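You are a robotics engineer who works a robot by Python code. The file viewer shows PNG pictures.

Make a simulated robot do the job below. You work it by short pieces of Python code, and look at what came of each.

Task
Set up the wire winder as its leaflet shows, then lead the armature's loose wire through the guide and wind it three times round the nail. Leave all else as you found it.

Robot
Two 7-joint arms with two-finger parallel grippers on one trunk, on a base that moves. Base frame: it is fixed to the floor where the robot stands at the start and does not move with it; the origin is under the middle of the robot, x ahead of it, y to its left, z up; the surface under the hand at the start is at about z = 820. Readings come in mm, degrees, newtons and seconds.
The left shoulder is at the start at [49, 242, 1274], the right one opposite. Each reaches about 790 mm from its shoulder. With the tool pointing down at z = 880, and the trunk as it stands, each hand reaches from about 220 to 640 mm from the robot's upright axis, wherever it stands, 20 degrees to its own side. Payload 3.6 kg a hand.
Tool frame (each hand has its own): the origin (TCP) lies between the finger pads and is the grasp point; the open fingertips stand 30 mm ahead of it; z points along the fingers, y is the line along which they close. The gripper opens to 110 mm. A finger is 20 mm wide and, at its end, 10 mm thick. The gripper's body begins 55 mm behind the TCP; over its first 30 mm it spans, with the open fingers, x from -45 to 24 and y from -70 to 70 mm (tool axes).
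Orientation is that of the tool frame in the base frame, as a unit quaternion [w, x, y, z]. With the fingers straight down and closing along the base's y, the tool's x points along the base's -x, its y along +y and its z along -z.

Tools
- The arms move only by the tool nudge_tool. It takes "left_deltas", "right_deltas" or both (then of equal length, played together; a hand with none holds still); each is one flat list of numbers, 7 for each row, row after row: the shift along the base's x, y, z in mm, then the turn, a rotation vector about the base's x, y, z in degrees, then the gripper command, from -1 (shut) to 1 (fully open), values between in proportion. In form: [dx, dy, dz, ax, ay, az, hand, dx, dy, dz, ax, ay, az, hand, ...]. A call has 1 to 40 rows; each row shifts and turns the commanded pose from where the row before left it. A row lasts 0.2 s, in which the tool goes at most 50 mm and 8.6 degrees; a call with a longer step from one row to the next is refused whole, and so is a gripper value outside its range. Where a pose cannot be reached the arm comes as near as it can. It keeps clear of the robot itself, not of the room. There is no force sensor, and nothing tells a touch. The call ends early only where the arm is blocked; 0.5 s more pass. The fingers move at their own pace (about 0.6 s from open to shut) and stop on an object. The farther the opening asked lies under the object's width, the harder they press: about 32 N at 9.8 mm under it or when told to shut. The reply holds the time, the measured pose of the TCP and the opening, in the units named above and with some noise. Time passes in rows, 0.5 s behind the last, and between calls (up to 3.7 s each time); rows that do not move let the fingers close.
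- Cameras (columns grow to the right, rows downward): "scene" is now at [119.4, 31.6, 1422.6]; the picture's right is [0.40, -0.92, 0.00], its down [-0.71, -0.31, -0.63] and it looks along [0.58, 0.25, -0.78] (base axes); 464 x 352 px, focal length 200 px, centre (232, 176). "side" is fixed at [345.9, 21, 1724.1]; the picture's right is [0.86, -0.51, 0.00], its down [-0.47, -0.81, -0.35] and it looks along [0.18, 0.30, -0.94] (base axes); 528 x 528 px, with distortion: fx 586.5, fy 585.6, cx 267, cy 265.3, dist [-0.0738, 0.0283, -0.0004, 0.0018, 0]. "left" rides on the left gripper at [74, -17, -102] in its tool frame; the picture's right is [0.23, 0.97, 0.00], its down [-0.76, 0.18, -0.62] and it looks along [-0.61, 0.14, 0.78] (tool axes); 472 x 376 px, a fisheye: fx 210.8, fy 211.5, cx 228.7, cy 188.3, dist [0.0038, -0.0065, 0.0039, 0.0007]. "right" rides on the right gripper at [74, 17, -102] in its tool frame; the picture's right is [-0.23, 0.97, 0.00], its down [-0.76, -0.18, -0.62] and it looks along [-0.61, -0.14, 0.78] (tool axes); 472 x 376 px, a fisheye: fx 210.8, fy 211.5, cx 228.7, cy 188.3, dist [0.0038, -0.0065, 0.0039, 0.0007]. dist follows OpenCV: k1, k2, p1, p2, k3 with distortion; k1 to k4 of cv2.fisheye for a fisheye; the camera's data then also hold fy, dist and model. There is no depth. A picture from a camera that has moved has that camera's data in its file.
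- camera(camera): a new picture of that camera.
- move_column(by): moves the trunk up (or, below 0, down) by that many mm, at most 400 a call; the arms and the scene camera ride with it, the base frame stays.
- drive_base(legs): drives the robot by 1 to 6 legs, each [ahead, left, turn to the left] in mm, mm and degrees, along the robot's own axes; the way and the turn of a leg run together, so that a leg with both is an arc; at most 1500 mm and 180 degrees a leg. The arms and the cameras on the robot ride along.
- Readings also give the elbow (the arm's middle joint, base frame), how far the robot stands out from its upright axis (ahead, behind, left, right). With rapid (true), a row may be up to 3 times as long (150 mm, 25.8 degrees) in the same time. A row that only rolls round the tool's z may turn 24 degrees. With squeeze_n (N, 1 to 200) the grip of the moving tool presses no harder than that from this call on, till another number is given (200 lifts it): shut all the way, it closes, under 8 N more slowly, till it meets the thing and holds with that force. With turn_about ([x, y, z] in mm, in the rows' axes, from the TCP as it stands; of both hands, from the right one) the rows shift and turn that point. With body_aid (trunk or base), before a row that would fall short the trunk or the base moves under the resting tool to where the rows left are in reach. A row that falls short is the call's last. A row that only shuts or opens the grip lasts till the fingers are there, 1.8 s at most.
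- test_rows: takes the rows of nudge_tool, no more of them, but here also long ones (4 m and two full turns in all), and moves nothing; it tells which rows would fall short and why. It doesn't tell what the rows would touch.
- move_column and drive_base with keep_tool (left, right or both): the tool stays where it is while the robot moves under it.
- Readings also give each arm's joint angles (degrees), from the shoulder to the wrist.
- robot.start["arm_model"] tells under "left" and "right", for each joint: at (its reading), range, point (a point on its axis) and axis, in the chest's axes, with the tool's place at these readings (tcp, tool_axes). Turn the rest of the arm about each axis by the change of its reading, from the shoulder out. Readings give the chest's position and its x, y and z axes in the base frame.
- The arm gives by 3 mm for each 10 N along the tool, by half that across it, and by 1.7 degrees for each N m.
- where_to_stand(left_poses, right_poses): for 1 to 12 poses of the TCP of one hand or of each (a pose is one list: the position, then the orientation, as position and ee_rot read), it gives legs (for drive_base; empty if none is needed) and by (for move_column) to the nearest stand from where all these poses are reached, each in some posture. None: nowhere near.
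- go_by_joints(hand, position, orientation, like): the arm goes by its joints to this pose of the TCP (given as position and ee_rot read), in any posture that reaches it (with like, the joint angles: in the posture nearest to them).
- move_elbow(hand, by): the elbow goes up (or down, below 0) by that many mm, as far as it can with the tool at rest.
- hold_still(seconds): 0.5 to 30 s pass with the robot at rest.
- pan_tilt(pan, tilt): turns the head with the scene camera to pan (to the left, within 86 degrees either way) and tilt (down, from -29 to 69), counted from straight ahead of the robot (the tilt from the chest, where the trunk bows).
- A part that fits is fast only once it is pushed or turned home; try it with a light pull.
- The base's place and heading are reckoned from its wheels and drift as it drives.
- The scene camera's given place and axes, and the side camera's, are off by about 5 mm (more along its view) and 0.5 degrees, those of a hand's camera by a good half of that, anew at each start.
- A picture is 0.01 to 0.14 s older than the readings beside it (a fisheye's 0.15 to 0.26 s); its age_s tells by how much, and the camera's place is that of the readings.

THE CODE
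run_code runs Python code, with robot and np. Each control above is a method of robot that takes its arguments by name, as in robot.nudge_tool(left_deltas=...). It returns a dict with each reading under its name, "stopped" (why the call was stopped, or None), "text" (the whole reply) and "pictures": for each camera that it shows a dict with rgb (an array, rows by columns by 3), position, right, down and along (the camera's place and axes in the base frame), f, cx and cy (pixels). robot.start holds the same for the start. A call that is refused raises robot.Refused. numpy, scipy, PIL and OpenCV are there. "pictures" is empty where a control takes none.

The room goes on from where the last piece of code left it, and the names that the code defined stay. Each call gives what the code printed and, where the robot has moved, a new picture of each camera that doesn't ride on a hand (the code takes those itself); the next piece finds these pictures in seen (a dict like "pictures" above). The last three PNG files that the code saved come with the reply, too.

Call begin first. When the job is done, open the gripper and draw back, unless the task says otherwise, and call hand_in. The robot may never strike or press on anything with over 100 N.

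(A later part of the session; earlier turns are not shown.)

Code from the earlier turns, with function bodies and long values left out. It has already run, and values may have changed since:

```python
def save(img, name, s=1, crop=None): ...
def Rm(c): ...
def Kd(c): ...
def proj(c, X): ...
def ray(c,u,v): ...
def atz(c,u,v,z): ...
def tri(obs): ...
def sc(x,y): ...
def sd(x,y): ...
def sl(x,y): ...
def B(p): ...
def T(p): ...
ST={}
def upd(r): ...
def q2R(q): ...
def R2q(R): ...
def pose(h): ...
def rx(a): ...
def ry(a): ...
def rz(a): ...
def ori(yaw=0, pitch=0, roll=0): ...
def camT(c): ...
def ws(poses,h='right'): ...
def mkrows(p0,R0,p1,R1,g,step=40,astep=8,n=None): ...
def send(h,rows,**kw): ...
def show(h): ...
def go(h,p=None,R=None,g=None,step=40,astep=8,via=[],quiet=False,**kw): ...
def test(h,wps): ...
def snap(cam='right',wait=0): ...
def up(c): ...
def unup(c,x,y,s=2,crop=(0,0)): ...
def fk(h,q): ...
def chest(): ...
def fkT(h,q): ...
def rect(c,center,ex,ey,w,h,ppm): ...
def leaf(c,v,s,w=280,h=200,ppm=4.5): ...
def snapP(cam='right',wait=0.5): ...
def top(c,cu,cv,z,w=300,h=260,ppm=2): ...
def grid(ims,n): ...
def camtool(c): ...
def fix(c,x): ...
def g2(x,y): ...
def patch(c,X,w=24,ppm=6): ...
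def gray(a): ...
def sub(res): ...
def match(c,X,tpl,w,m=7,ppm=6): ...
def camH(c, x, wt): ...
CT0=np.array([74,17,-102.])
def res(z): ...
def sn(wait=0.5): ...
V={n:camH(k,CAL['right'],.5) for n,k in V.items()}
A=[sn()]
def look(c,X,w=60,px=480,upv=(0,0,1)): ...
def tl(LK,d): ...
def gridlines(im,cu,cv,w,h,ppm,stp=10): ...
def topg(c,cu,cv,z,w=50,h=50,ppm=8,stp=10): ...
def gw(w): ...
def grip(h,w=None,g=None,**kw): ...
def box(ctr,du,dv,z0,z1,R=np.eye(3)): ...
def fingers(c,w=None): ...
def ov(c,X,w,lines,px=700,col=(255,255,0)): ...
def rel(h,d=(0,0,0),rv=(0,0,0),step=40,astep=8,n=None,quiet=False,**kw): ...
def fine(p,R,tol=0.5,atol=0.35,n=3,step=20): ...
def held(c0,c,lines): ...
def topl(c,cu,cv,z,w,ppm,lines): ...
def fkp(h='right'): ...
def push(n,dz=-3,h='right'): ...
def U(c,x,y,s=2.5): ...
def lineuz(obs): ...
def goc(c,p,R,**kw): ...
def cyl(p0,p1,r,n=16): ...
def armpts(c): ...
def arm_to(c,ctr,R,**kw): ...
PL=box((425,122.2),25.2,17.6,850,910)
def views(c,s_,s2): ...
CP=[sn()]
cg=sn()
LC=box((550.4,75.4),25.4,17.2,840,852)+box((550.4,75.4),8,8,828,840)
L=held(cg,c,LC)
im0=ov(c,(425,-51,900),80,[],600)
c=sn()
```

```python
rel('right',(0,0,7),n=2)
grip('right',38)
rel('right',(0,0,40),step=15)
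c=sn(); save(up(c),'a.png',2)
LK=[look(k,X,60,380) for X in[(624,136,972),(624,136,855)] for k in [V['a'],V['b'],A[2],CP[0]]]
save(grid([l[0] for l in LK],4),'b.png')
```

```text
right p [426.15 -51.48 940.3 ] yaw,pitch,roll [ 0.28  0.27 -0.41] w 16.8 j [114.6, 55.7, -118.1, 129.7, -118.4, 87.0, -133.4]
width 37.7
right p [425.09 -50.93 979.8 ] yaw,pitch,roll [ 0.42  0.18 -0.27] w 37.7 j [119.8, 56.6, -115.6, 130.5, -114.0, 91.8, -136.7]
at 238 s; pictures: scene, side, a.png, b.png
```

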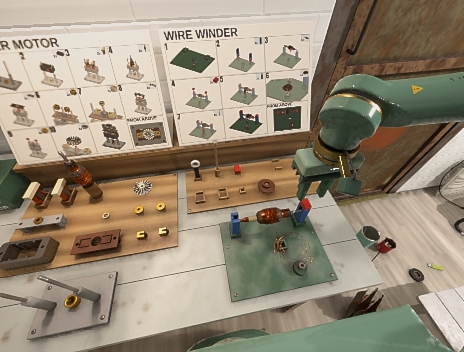

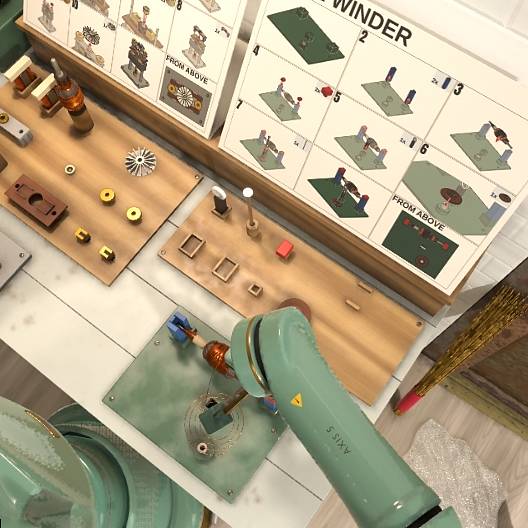

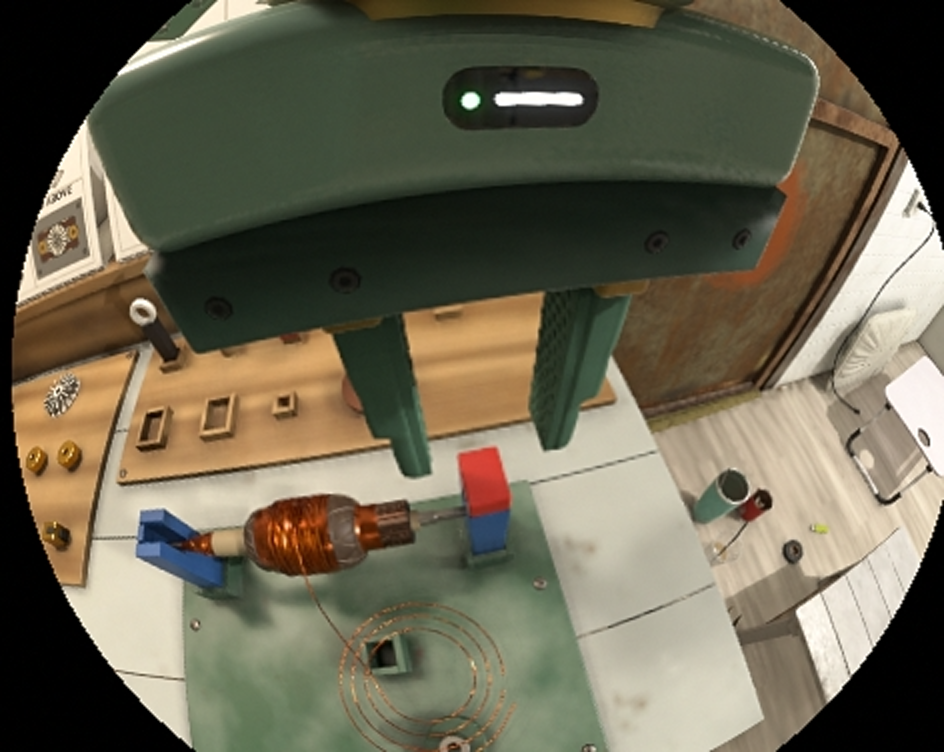

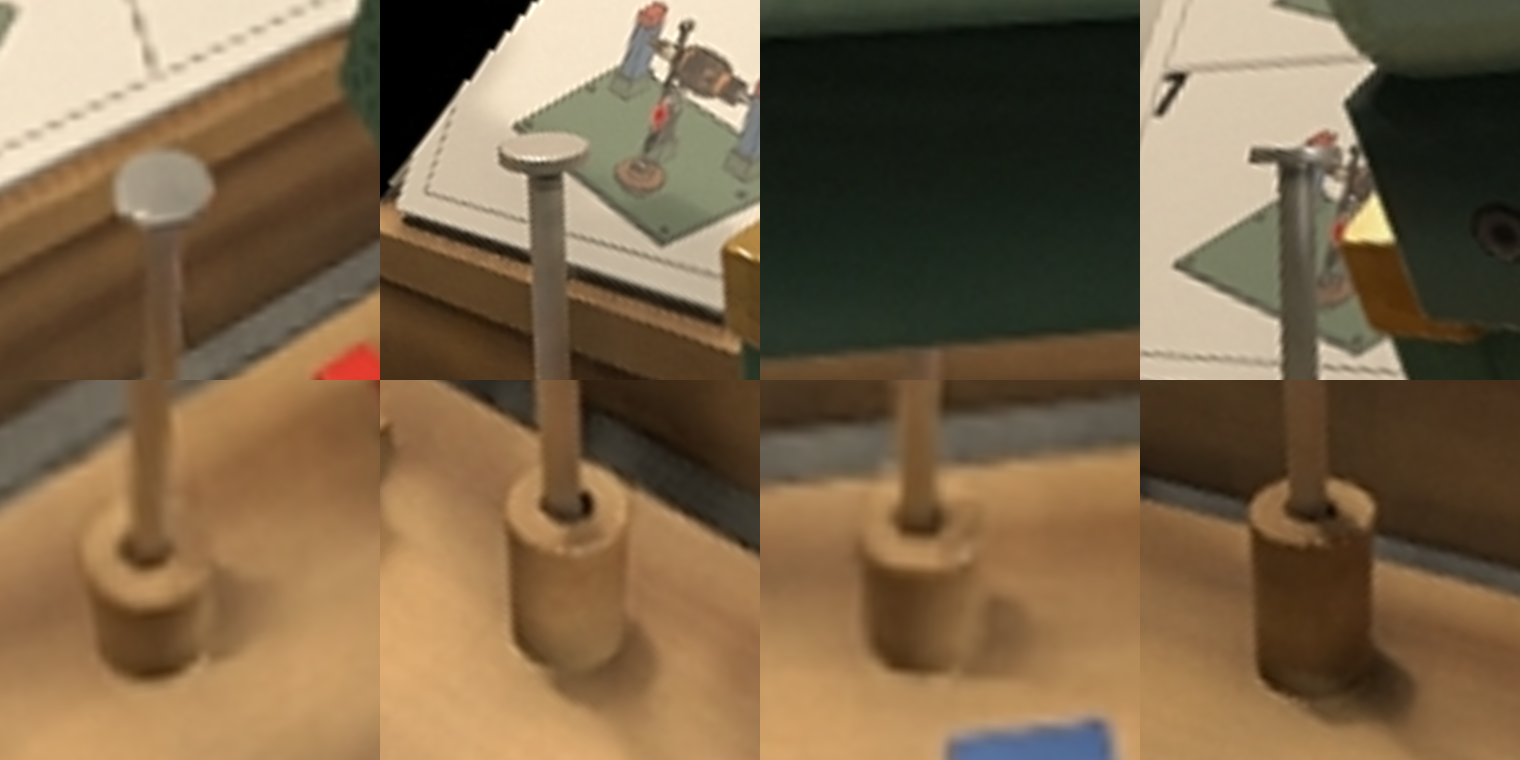

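```python
nl=tl(LK,{'head':[(0,163,183),(1,163,148),(3,157,152)],'hold':[(4,147,168),(5,186,127),(6,158,140),(7,173,128)]})
RC=ori(0,32); zC=RC[:,2]; tipC=np.array([632,76,845.8])
test('right',[((520,40,990),RC),(tipC-80*zC,RC),(tipC-30*zC,RC),((520,100,990),RC),(np.array([426.8,122.2,915.8])-30*zC,RC)])
print(tipC-80*zC, tipC-80*zC+RC@CT0, tipC-30*zC+RC@CT0)
go('right',tipC-80*zC,RC,via=[((540,40,985),ori(0,15)),((570,60,950),RC)])
c=sn(); print(c['tp2'])
s2=snap('side'); s_=snap('scene')
save(np.hstack([look(s_,(600,100,920),220,600)[0],look(s2,(600,100,920),220,600,(1,0,0))[0]]),'a.png')
save(topg(c,630,76,852,50,50,10),'b.png')
```

```text
head [623.39 141.3  977.91] [array([-0.1,  0.4]), array([ 0.3, -0.5]), array([-0.2, -0.1])]
hold [628.44 140.75 862.49] [array([-0.2,  0.6]), array([ 0.2, -0.4]), array([ 0.3, -0.3]), array([-0.3, -0.1])]
every row is in reach
[589.61  76.   913.64] [472.8   93.   960.93] [499.3   93.   918.53]
right p [590.18  77.02 912.3 ] yaw,pitch,roll [-0.41 31.76  0.2 ] w 37.7 j [103.7, 27.0, -115.2, 106.4, -148.6, 76.0, -107.5]
[590.39  76.22 912.37]
at 240 s; pictures: scene, side, a.png, b.png
```

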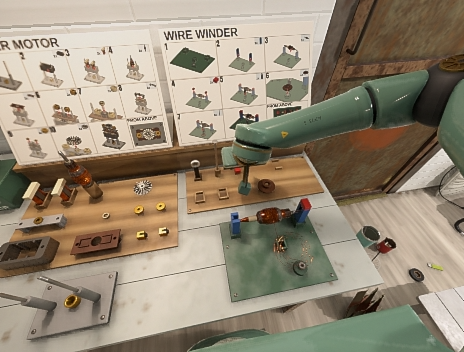

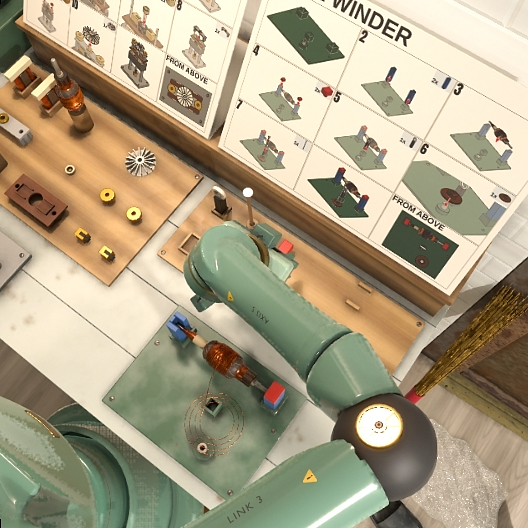

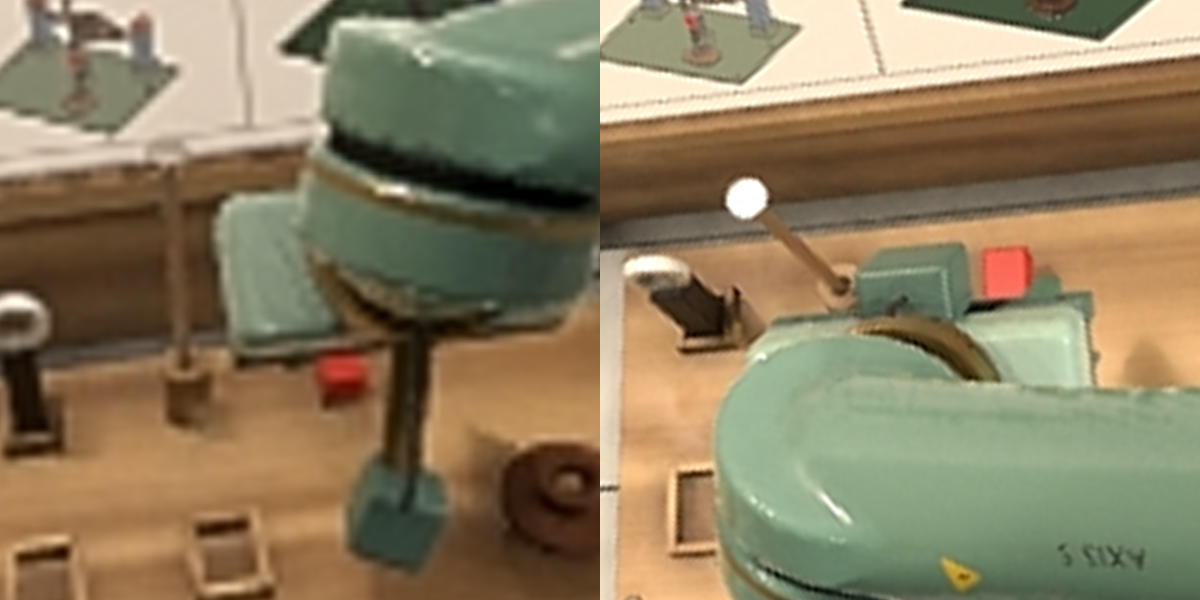

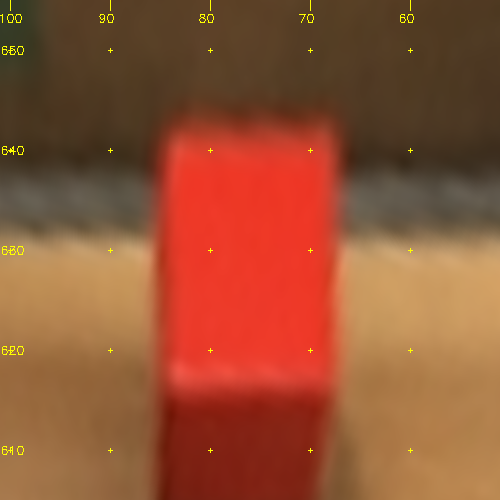

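```python
goc(c,tipC-30*zC,RC,step=10)
c=sn(); print(c['tp2'],tipC-30*zC)
LC=box((630.2,76.1),25.4,17.4,840,852)
save(ov(c,(630,76,850),60,LC+fingers(c),600),'a.png')
```

```text
right p [616.68  74.72 870.9 ] yaw,pitch,roll [-0.13 32.34  0.12] w 37.7 j [98.0, 24.5, -115.9, 97.3, -150.3, 70.2, -107.7]
[616.25  75.08 871.2 ] [616.1   76.   871.24]
at 242 s; pictures: scene, side, a.png
```

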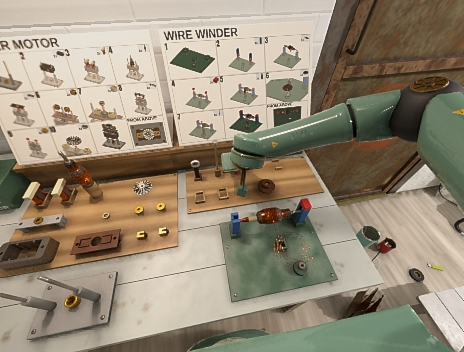

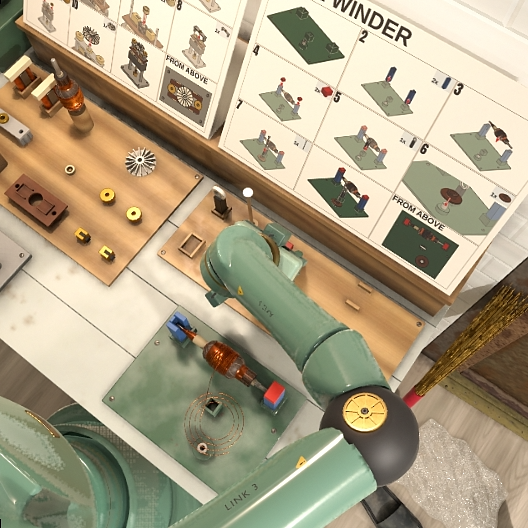

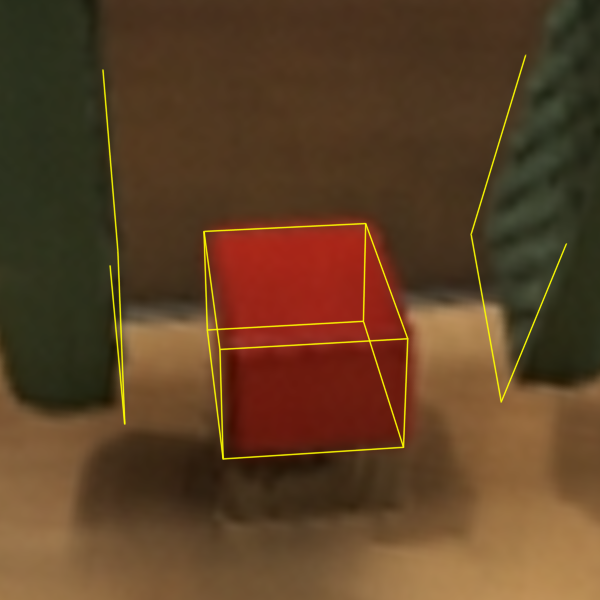

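```python
rel('right',(0.5,0.2,-1.6),n=1,quiet=True)
grip('right',g=-1)
cg=sn(); print(cg['tp2']); LC=box((630.3,cg['tp2'][1]),25.4,17.4,840,852.3)+box((630.3,cg['tp2'][1]),8,8,828,840)
im0=ov(cg,(630,76,850),60,LC,500)
rel('right',(0,0,16),step=5,quiet=True); rel('right',(-40,0,60),step=20)
offC=np.array([630.3,cg['tp2'][1],840])-cg['tp2']
go('right',np.array([425,122.2,945])-offC,RC,via=[((540,100,990),RC),(np.array([425,122.2,965])-offC,RC)],step=25)
c=sn(); L=held(cg,c,LC); print(c['tp2'],L[0][:4].mean(0))
save(np.hstack([im0,topl(c,425,122,910,50,10,[L[0],L[6]]),ov(c,(425,122,930),80,L+PL[1:2],500)]),'a.png')
```

```text
width 16.8
[617.39  75.54 870.38]
right p [576.91  74.37 946.2 ] yaw,pitch,roll [ 0.35 32.31 -0.25] w 16.7 j [108.7, 28.6, -114.9, 111.8, -146.6, 79.1, -108.0]
right p [411.76 125.68 974.2 ] yaw,pitch,roll [ 0.05 31.81 -0.19] w 16.7 j [115.9, 15.3, -113.0, 138.5, -150.9, 101.0, -83.6]
[411.32 125.12 974.33] [423.97 125.1  943.84]
at 249 s; pictures: scene, side, a.png
```

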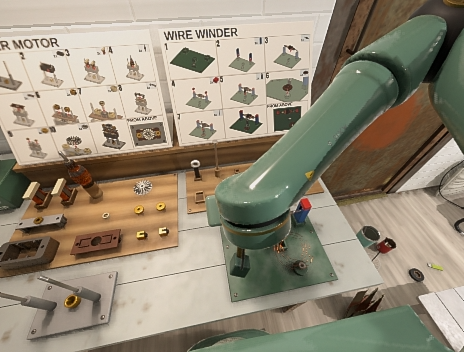

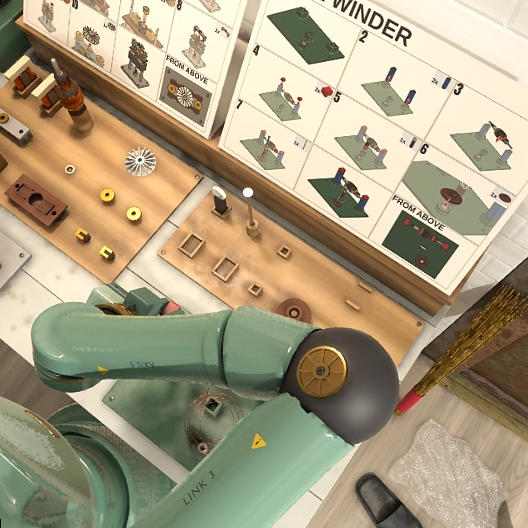

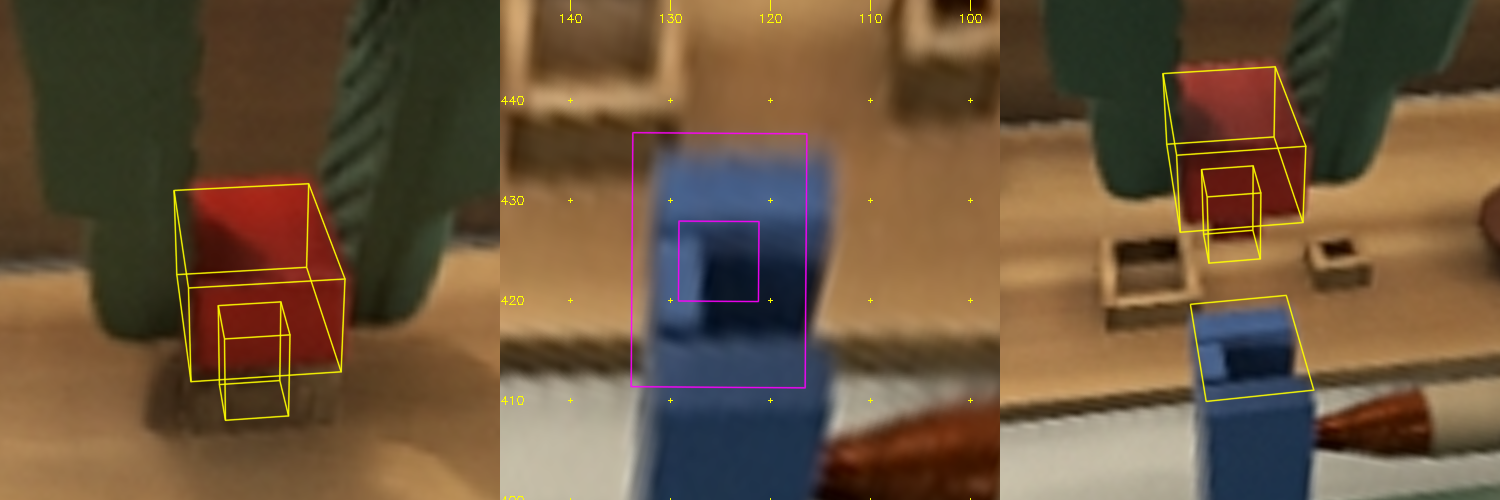

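```python
rel('right',(0,-2.3,-17),step=8)
c=sn(); L=held(cg,c,LC); print(c['tp2'],c['position'],L[0][:4].mean(0))
save(grid([topg(c,390,146,828,40,40,10),topg(c,550,76,838,40,40,10),topg(c,514,237,828,40,40,10),topg(c,422,122,850,40,40,10),topl(c,425,122,910,40,10,[L[0],L[6]]),ov(c,(425,122,920),60,[],400)],3),'a.png')
```

```text
right p [411.54 122.08 957.6 ] yaw,pitch,roll [-0.11 31.84 -0.03] w 16.7 j [113.6, 15.0, -115.0, 138.4, -154.5, 101.4, -82.7]
[411.1  122.13 957.78] [ 295.49  138.2  1006.64] [423.79 122.13 927.31]
at 251 s; pictures: scene, side, a.png
```

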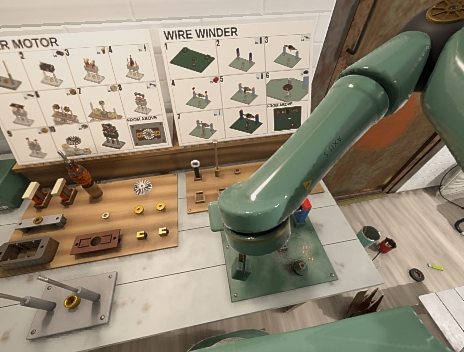

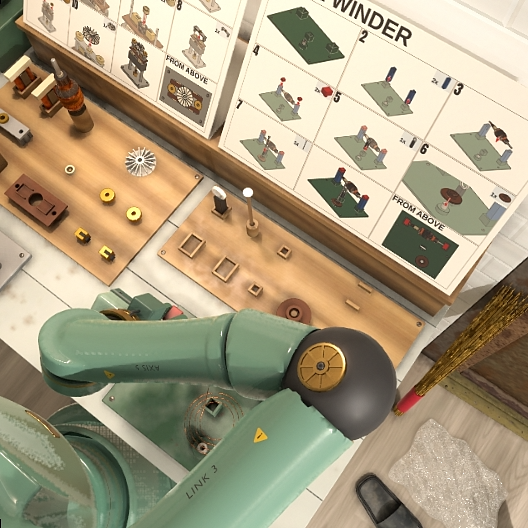

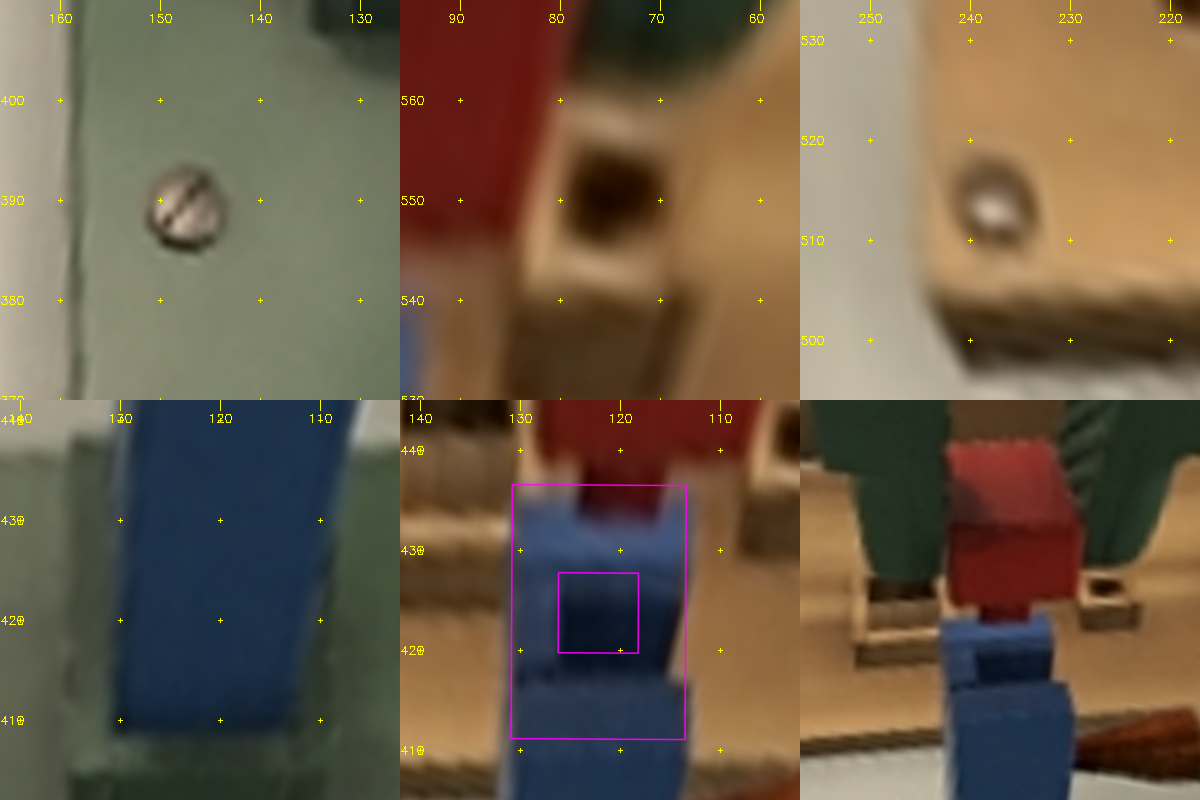

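```python
rel('right',(0,-0.3,-8),n=2)
push(3,-2.5)
c=sn(); L=held(cg,c,LC); print(c['tp2'])
save(np.hstack([topl(c,425,122,908.5,40,12.5,[L[0],L[6]]),ov(c,(425,122,915),60,L[:6],500)]),'a.png')
```

```text
right p [411.87 122.6  949.4 ] yaw,pitch,roll [ 0.05 31.81 -0.19] w 16.7 j [112.7, 14.8, -116.3, 138.0, -156.0, 101.0, -82.1]
cmd 946.9 [412.51 121.56 948.1 ] fk [410.85 121.36 947.23] w 16.7
cmd 944.4 [411.21 121.57 945.6 ] fk [411.05 120.02 944.44] w 16.7
cmd 941.9 [411.31 122.83 941.9 ] fk [410.64 120.87 941.77] w 16.7
[411.49 122.11 942.28]
at 255 s; pictures: scene, side, a.png
```

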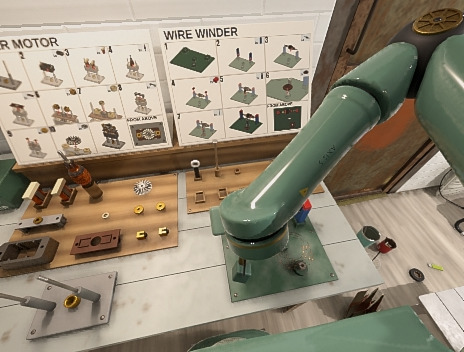

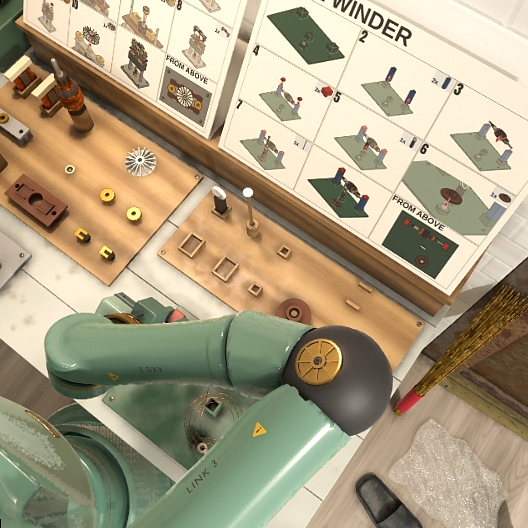

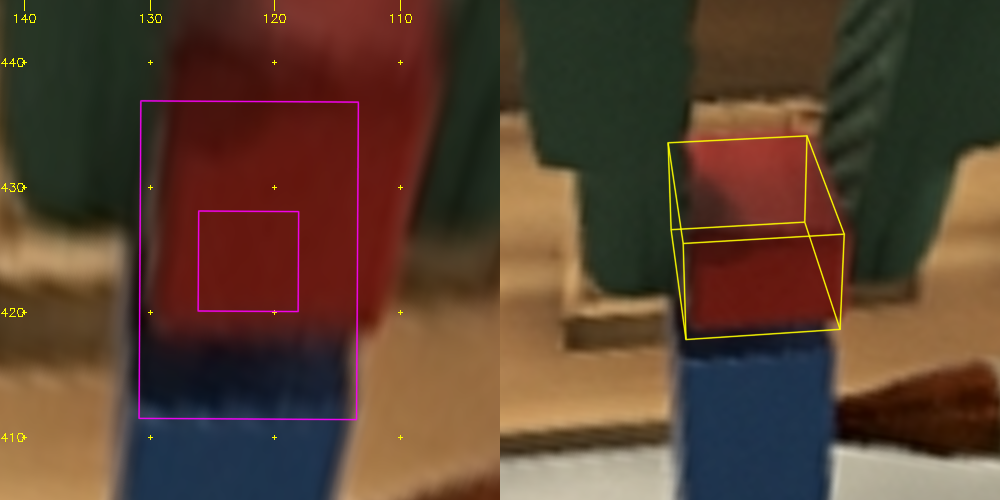

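```python
push(6,-2)
c=sn(); L=held(cg,c,LC); print(c['tp2'])
save(np.hstack([topl(c,425,122,908.5,40,12.5,[L[0],L[6]]),ov(c,(425,122,915),60,[],500)]),'a.png')
```

```text
cmd 939.9 [411.93 120.94 941.  ] fk [411.5  121.08 940.64] w 16.7
cmd 937.9 [412.15 120.96 938.8 ] fk [411.43 120.86 938.43] w 16.7
cmd 935.9 [411.53 120.78 938.7 ] fk [410.59 120.69 938.33] w 16.7
cmd 933.9 [411.97 122.33 938.8 ] fk [410.42 121.65 939.41] w 16.7
cmd 931.9 [411.66 122.36 938.8 ] fk [410.38 121.28 939.62] w 16.7
cmd 929.9 [411.15 121.92 938.7 ] fk [410.03 121.7  939.41] w 16.7
[410.82 122.13 939.18]
at 259 s; pictures: scene, side, a.png
```

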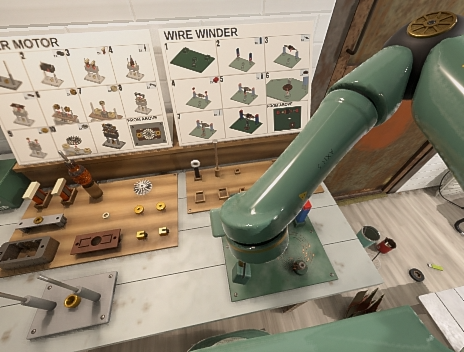

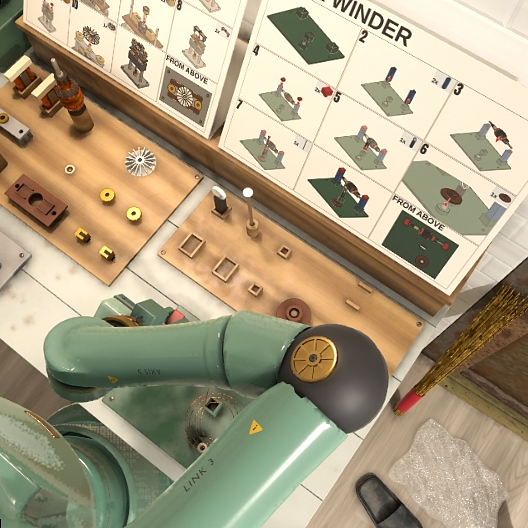

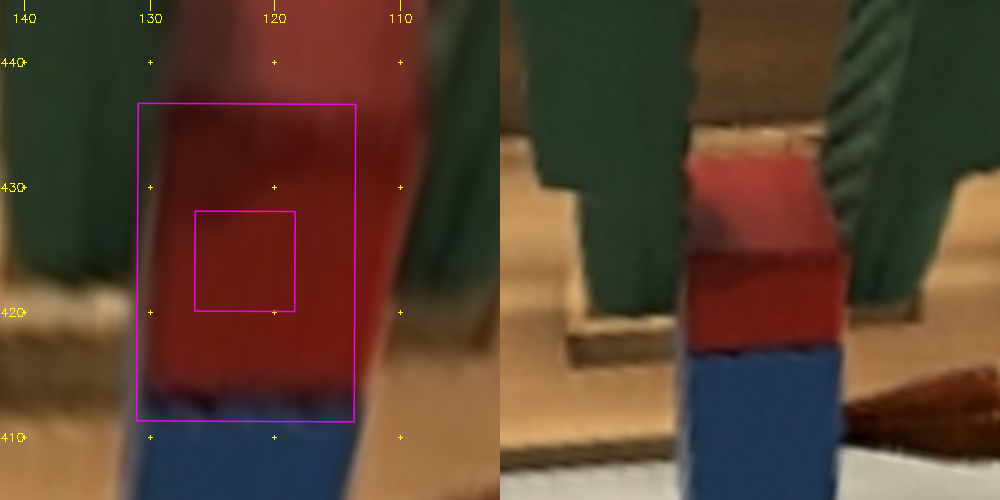

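```python
rel('right',(0,0,7.5),n=2)
grip('right',38)
rel('right',(-8,0,35),step=15)
go('right',(425,122,975),ori(0),g=-1)
go('right',(425,122,955),ori(0),step=10)
push(6,-2.5)
rel('right',(0,0,45),step=15)
grip('right',110)
go('right',(400,35,975),ori(0))
c=sn(); save(up(c),'a.png',2.5); W=[c]
```

```text
right p [411.54 122.08 939.  ] yaw,pitch,roll [-0.06 32.04  0.29] w 16.7 j [111.7, 14.3, -118.1, 137.8, -158.3, 100.5, -80.6]
width 37.6
right p [402.25 120.9  973.1 ] yaw,pitch,roll [-0.07 31.93  0.31] w 37.6 j [115.9, 15.4, -113.2, 140.6, -152.2, 102.1, -82.1]
right p [427.78 122.49 975.9 ] yaw,pitch,roll [ 0.06 -0.27 -0.18] w 0.0 j [109.1, 24.1, -102.3, 118.8, -113.7, 94.0, -115.2]
right p [422.52 122.11 953.9 ] yaw,pitch,roll [0.17 0.52 0.25] w 0.0 j [106.8, 24.0, -104.1, 119.9, -116.9, 91.8, -112.6]
cmd 951.4 [422.51 121.57 951.8 ] fk [422.59 122.77 952.65] w 0.0
cmd 948.9 [422.27 122.54 950.6 ] fk [422.37 122.97 951.82] w 0.0
cmd 946.4 [423.3  123.19 951.6 ] fk [423.01 123.3  952.01] w 0.0
cmd 943.9 [423.02 123.31 951.5 ] fk [422.88 122.29 950.51] w 0.0
cmd 941.4 [422.98 123.22 951.5 ] fk [422.91 122.32 950.62] w 0.0
cmd 938.9 [423.02 123.31 951.4 ] fk [422.43 121.96 951.51] w 0.0
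right p [423.21 123.23 985.4 ] yaw,pitch,roll [0.06 0.25 0.07] w 0.0 j [110.3, 24.4, -101.7, 120.0, -113.0, 94.3, -114.5]
width 109.7
right p [400.07  35.31 974.2 ] yaw,pitch,roll [0.06 0.38 0.16] w 109.7 j [112.2, 42.1, -106.5, 133.0, -115.9, 92.7, -118.5]
at 271 s; pictures: scene, side, a.png
```

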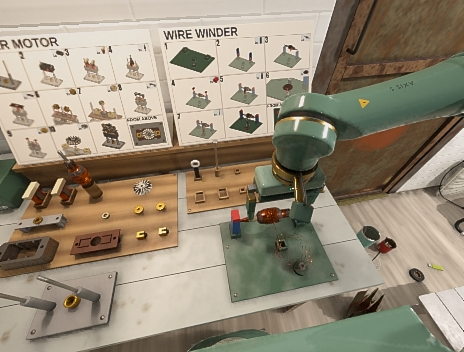

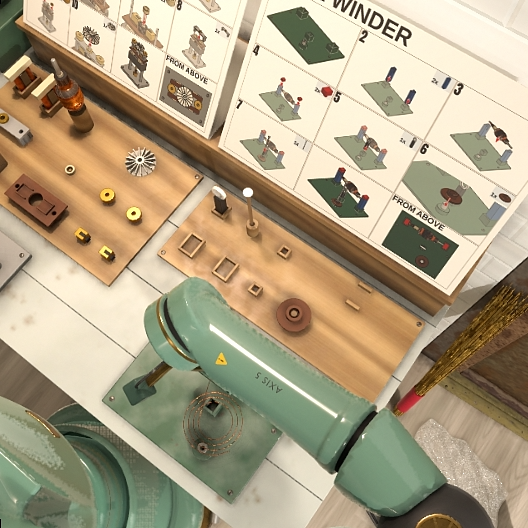

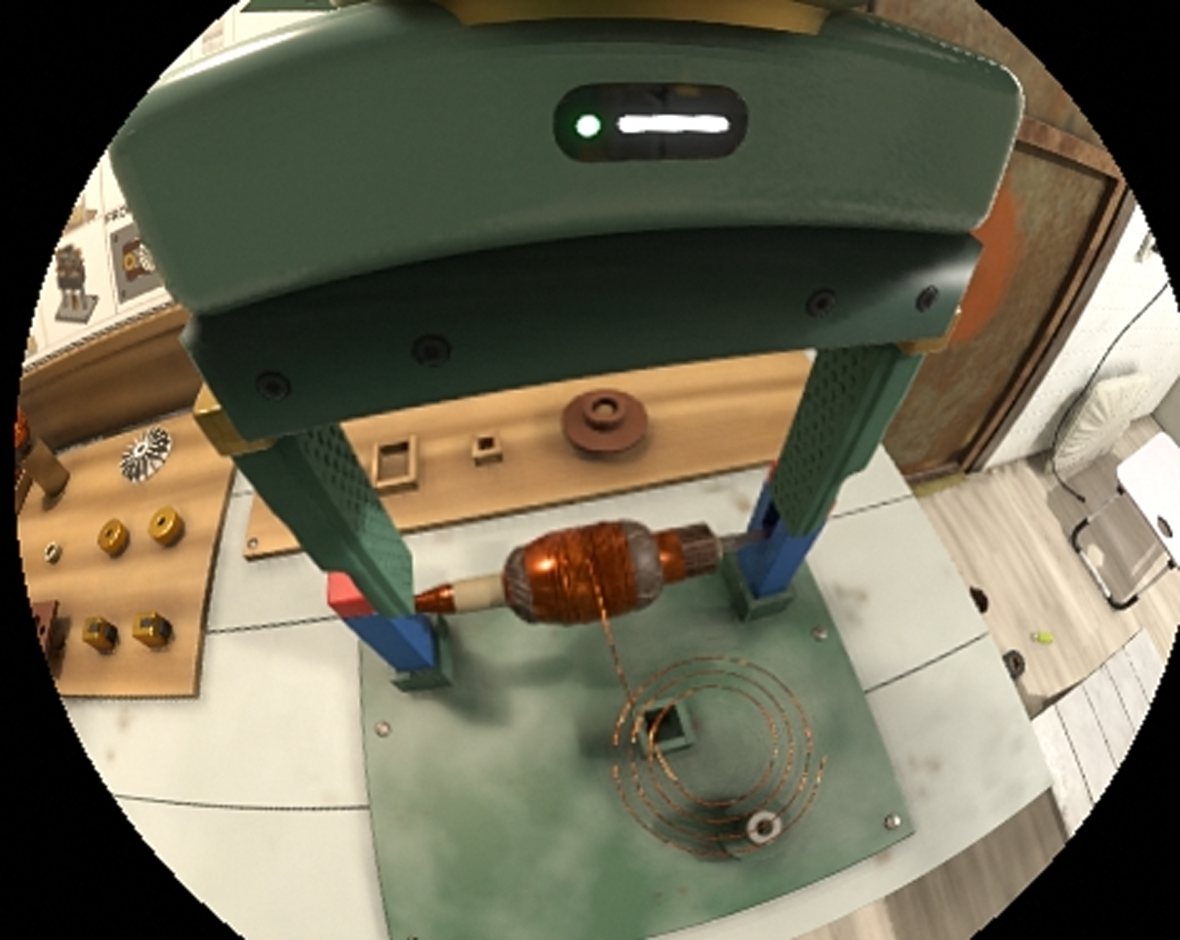

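```python
go('right',(400,35,1000),ori(0),quiet=True)
r=upd(robot.move_column(by=150)); print(ST['chest position'],chest()[0]); show('right'); show('left')
W=[]
for p,R in[((385,0,955),ori(0)),((350,0,935),ori(-45)),((340,0,930),ori(-90)),((335,0,930),ori(-180,0)),((340,0,930),ori(-270))]:
    go('right',p,R,via=[((p[0],p[1],965),R)]); W.append(sn())
save(grid([topg(k,360,5,858,120,120,4.3) for k in W],3),'a.png')
```

```text
[-11.1, 193.2, 1326.5] [  64.95  182.29 1326.5 ]
right p [ 400.15   33.43 1149.7 ] yaw,pitch,roll [ 0.06 -0.    0.  ] w 109.7 j [109.1, 41.0, -105.5, 124.9, -111.4, 94.9, -127.1]
left p [ 347.25  661.95 1254.3 ] yaw,pitch,roll [-0.17 -0.25 -0.07] w 110.2 j [-51.3, 86.1, 79.2, 114.8, 161.0, -150.3, 85.1]
right p [384.6    0.48 954.7 ] yaw,pitch,roll [ 0.06 -0.02 -0.11] w 109.7 j [85.9, 42.1, -118.8, 118.9, -133.9, 75.7, -118.0]
right p [351.06  -1.31 935.2 ] yaw,pitch,roll [-45.5   -0.07  -0.25] w 109.7 j [74.9, 45.2, -112.1, 122.7, -144.8, 82.3, -72.4]
right p [338.94   1.1  930.3 ] yaw,pitch,roll [-89.9    0.1    0.06] w 109.7 j [65.4, 47.1, -103.1, 124.0, -151.6, 89.0, -32.3]
right p [336.01  -0.7  929.2 ] yaw,pitch,roll [179.83  -0.09   0.13] w 109.7 j [49.9, 48.4, -85.8, 124.9, -160.7, 100.6, 46.8]
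right p [340.16   0.91 929.1 ] yaw,pitch,roll [89.85  0.1   0.06] w 109.7 j [45.7, 47.7, -80.5, 123.8, -162.7, 103.2, 132.8]
at 288 s; pictures: scene, side, a.png
```

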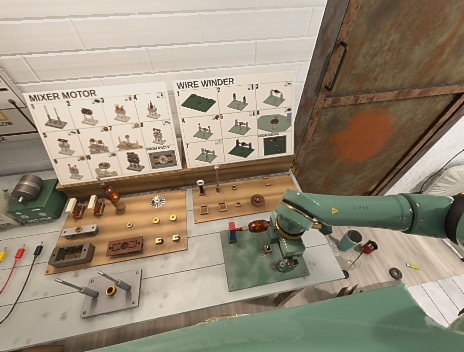

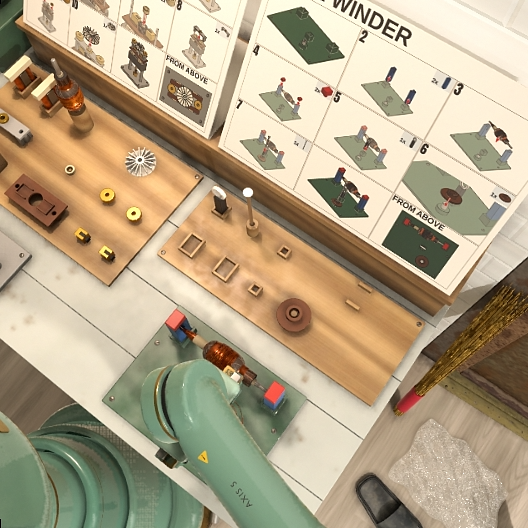

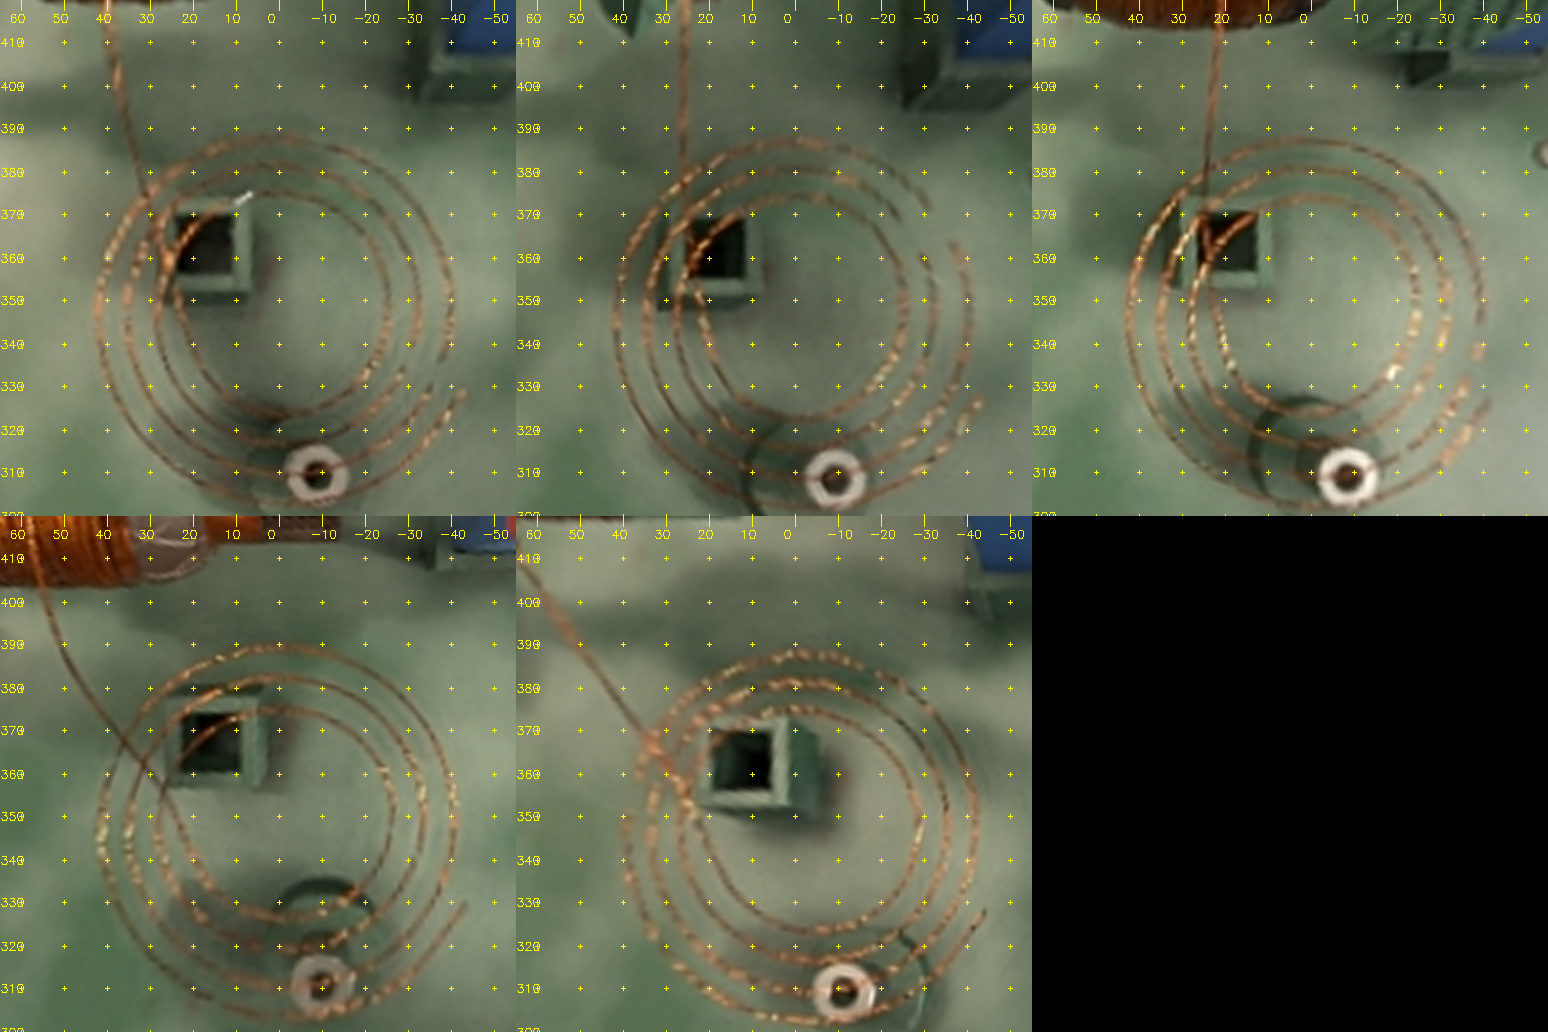

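```python
def curve3(cA,PA,cB,PB):
    # PA, PB: polylines given as 3D points on the rays of two cameras; returns points of A's rays that meet B's curve
    out=[]
    PB=np.array(PB,float)
    for a in np.array(PA,float):
        o=cA['position']; d=a-o; n=np.cross(d,cB['position']-o); s_=(PB-o)@n
        for j in range(len(PB)-1):
            if s_[j]*s_[j+1]<=0:
                b=PB[j]+(PB[j+1]-PB[j])*s_[j]/(s_[j]-s_[j+1])
                out.append(tri([(cA,*proj(cA,a)[0]),(cB,*proj(cB,b)[0])])[0])
    return np.array(out)
def tp(x,y,i,z=858,cu=360,cv=5,w=120,ppm=4.3,n=3):
    x=x-(i%n)*int(w*ppm); y=y-(i//n)*int(w*ppm)
    return (cu+w/2-(y+.5)/ppm,cv+w/2-(x+.5)/ppm,z)
A2=[tp(x,y,2) for x,y in[(1219,30),(1215,80),(1210,130),(1207,180),(1207,230),(1212,290),(1220,350)]]
A4=[tp(x,y,4) for x,y in[(520,565),(560,615),(600,670),(640,725),(675,775),(695,820),(712,870)]]
A3=[tp(x,y,3) for x,y in[(33,520),(42,580),(66,660),(105,720),(150,770),(175,820),(195,880)]]
print(curve3(W[2],A2,W[4],A4)); print(curve3(W[2],A2,W[3],A3))
print([k['position'] for k in W])
LK=[look(k,(410,35,900),70,500) for k in W]
save(grid([l[0] for l in LK],3),'a.png')
```

```text
[[383.54  32.22 888.51]
 [375.21  30.12 879.03]
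 [365.65  27.34 869.19]
 [352.47  23.66 860.21]
 [338.3   20.56 855.97]]
[[398.06  34.67 902.54]
 [390.58  34.06 898.08]
 [383.17  32.75 890.36]
 [374.88  30.82 881.51]
 [365.54  27.8  870.81]
 [352.49  24.21 862.11]
 [338.41  20.9  857.11]]
[array([ 312.49,   16.01, 1057.38]), array([ 311.15,   62.03, 1038.24]), array([ 354.7 ,   73.42, 1032.58]), array([ 407.27,  -16.32, 1032.93]), array([ 323.37,  -71.52, 1032.03])]
at 288 s; pictures: a.png
```

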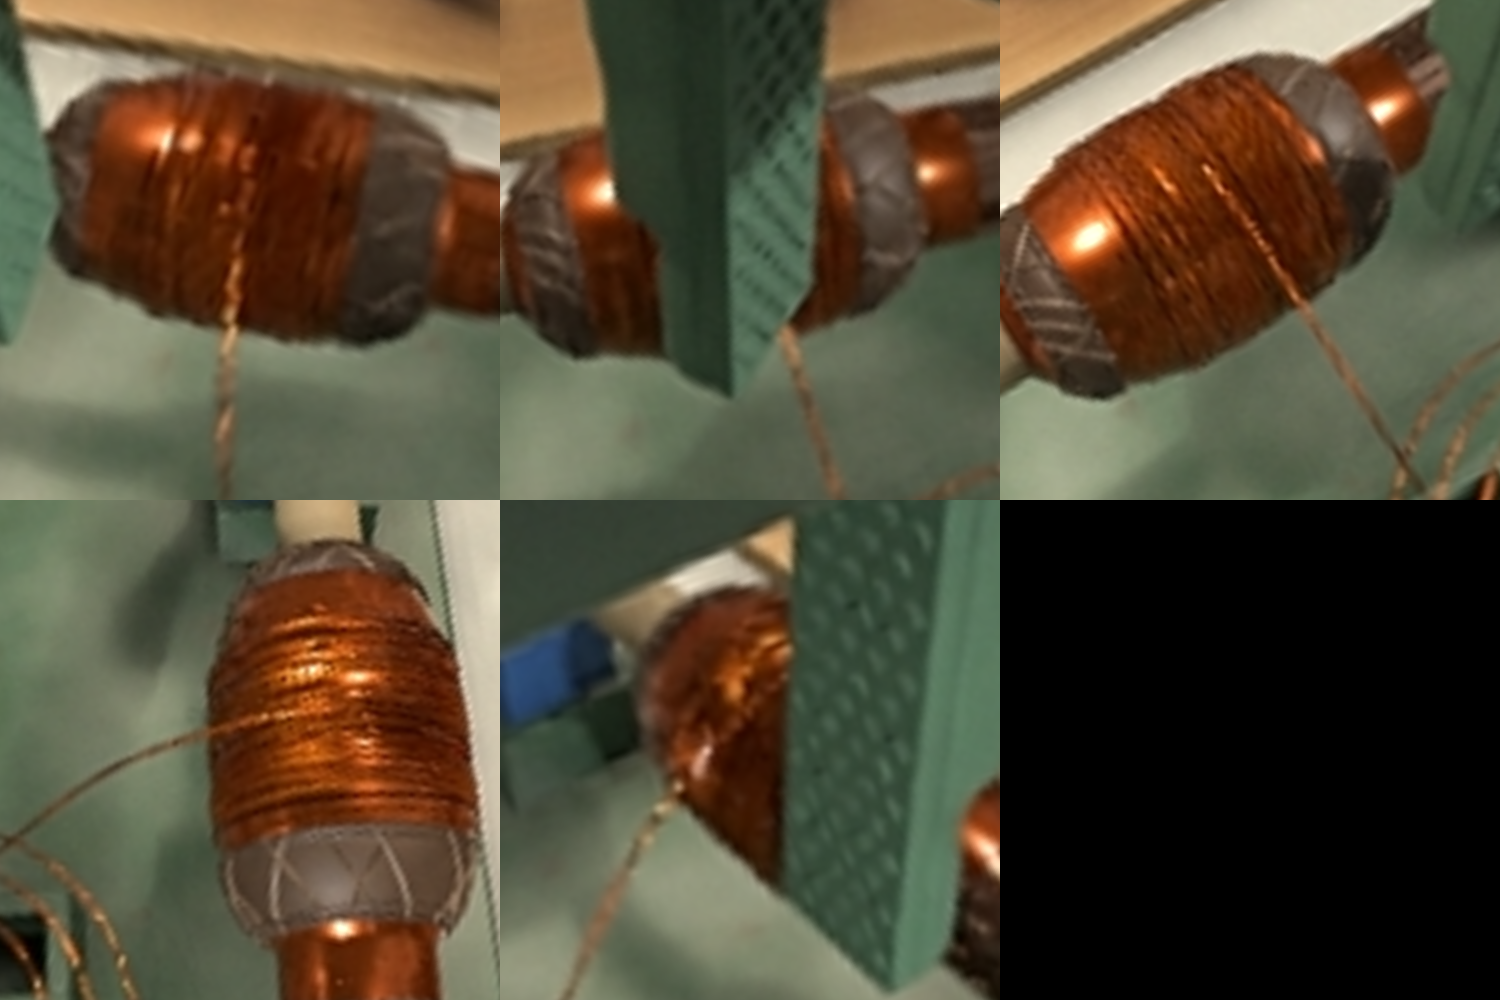

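```python
LEAD=np.array([[425,35,912],[410,35,909],[398,34.7,902.5],[383.3,32.5,889.4],[375,30.4,880.2],[365.6,27.5,870],[352.5,24,861],[338.3,20.7,856.5]])
rel('right',(0,0,50),quiet=True)
grip('right',16)
go('right',(372,29.5,975),ori(16),via=[((360,10,980),ori(-180)),((360,10,980),ori(-90))])
go('right',(372,29.5,925),ori(16),step=20)
c=sn(); im0=ov(c,(372,29.5,885),70,[LEAD]+fingers(c),600)
goc(c,(372,29.5,896),ori(16),step=10)
c=sn(); print(c['tp2'])
save(np.hstack([im0,ov(c,(372,29.5,880),70,fingers(c),600)]),'a.png')
```

```text
width 15.6
right p [372.3   30.21 974.  ] yaw,pitch,roll [16.    0.15  0.07] w 15.6 j [99.2, 31.4, -131.4, 122.3, -125.4, 64.7, -119.3]
right p [371.51  28.59 927.  ] yaw,pitch,roll [15.78 -0.04 -0.11] w 15.6 j [90.5, 30.9, -130.6, 116.6, -131.4, 64.0, -118.9]
right p [371.96  29.16 895.3 ] yaw,pitch,roll [16.25  0.07 -0.15] w 15.6 j [86.2, 29.1, -131.3, 112.1, -133.5, 61.5, -118.4]
[371.32  30.51 895.11]
at 301 s; pictures: scene, side, a.png
```

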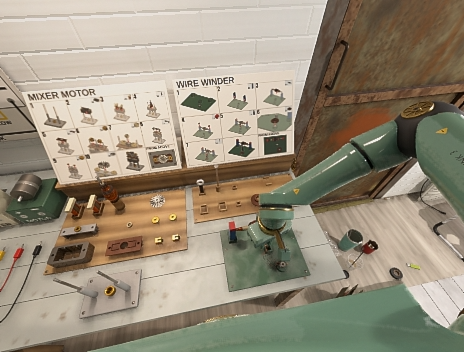

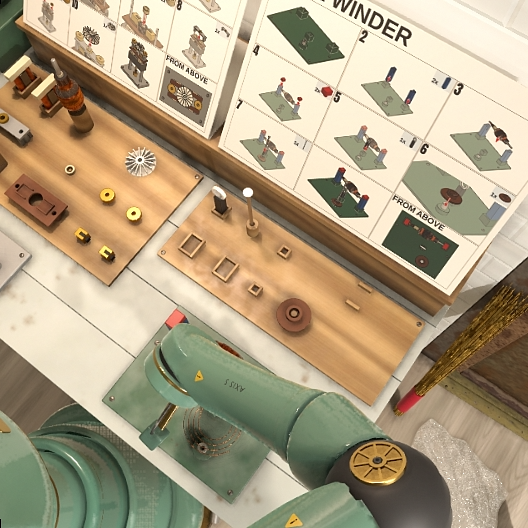

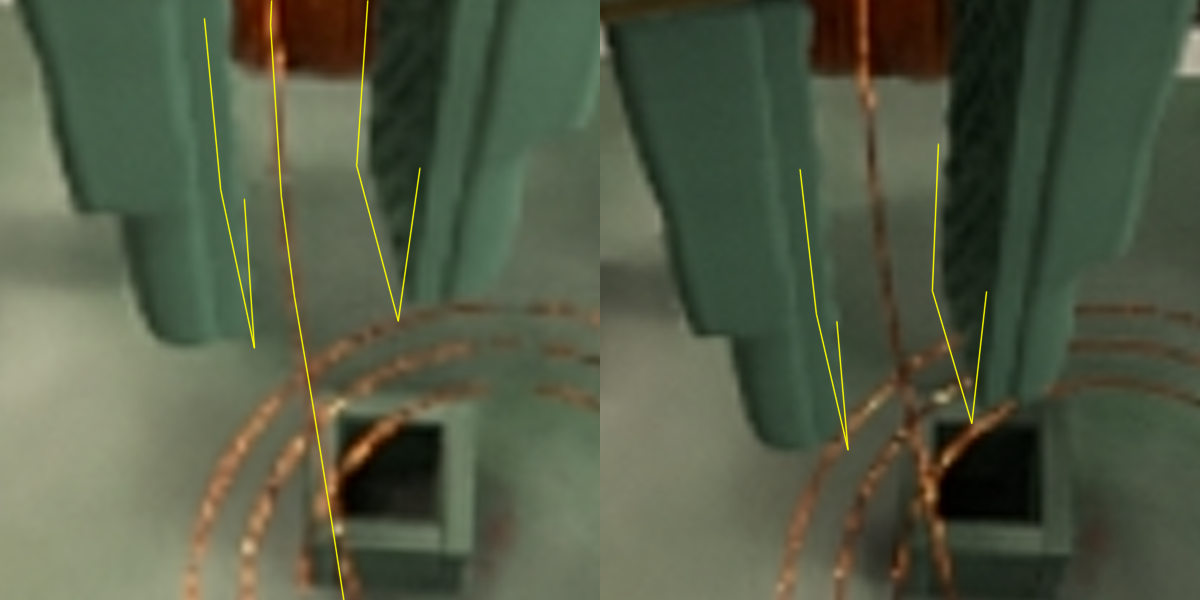

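```python
grip('right',g=-1)
c=sn(); im0=look(c,(360,20,870),140,700)[0]
rel('right',(-3,0,12),step=4)
rel('right',(3,22,0),(0,0,-40),astep=5)
c=sn(); 
save(np.hstack([im0,look(c,(360,45,880),140,700)[0]]),'a.png'); save(up(c),'b.png',2)
```

```text
width 0.1
right p [367.68  29.56 908.  ] yaw,pitch,roll [16.25 -0.    0.  ] w 0.1 j [87.9, 29.9, -131.2, 114.5, -133.2, 62.6, -118.2]
right p [373.19  51.33 908.  ] yaw,pitch,roll [-23.7   -0.46  -0.46] w 0.1 j [80.9, 30.0, -121.4, 112.1, -136.0, 71.9, -84.6]
at 306 s; pictures: scene, side, a.png, b.png
```

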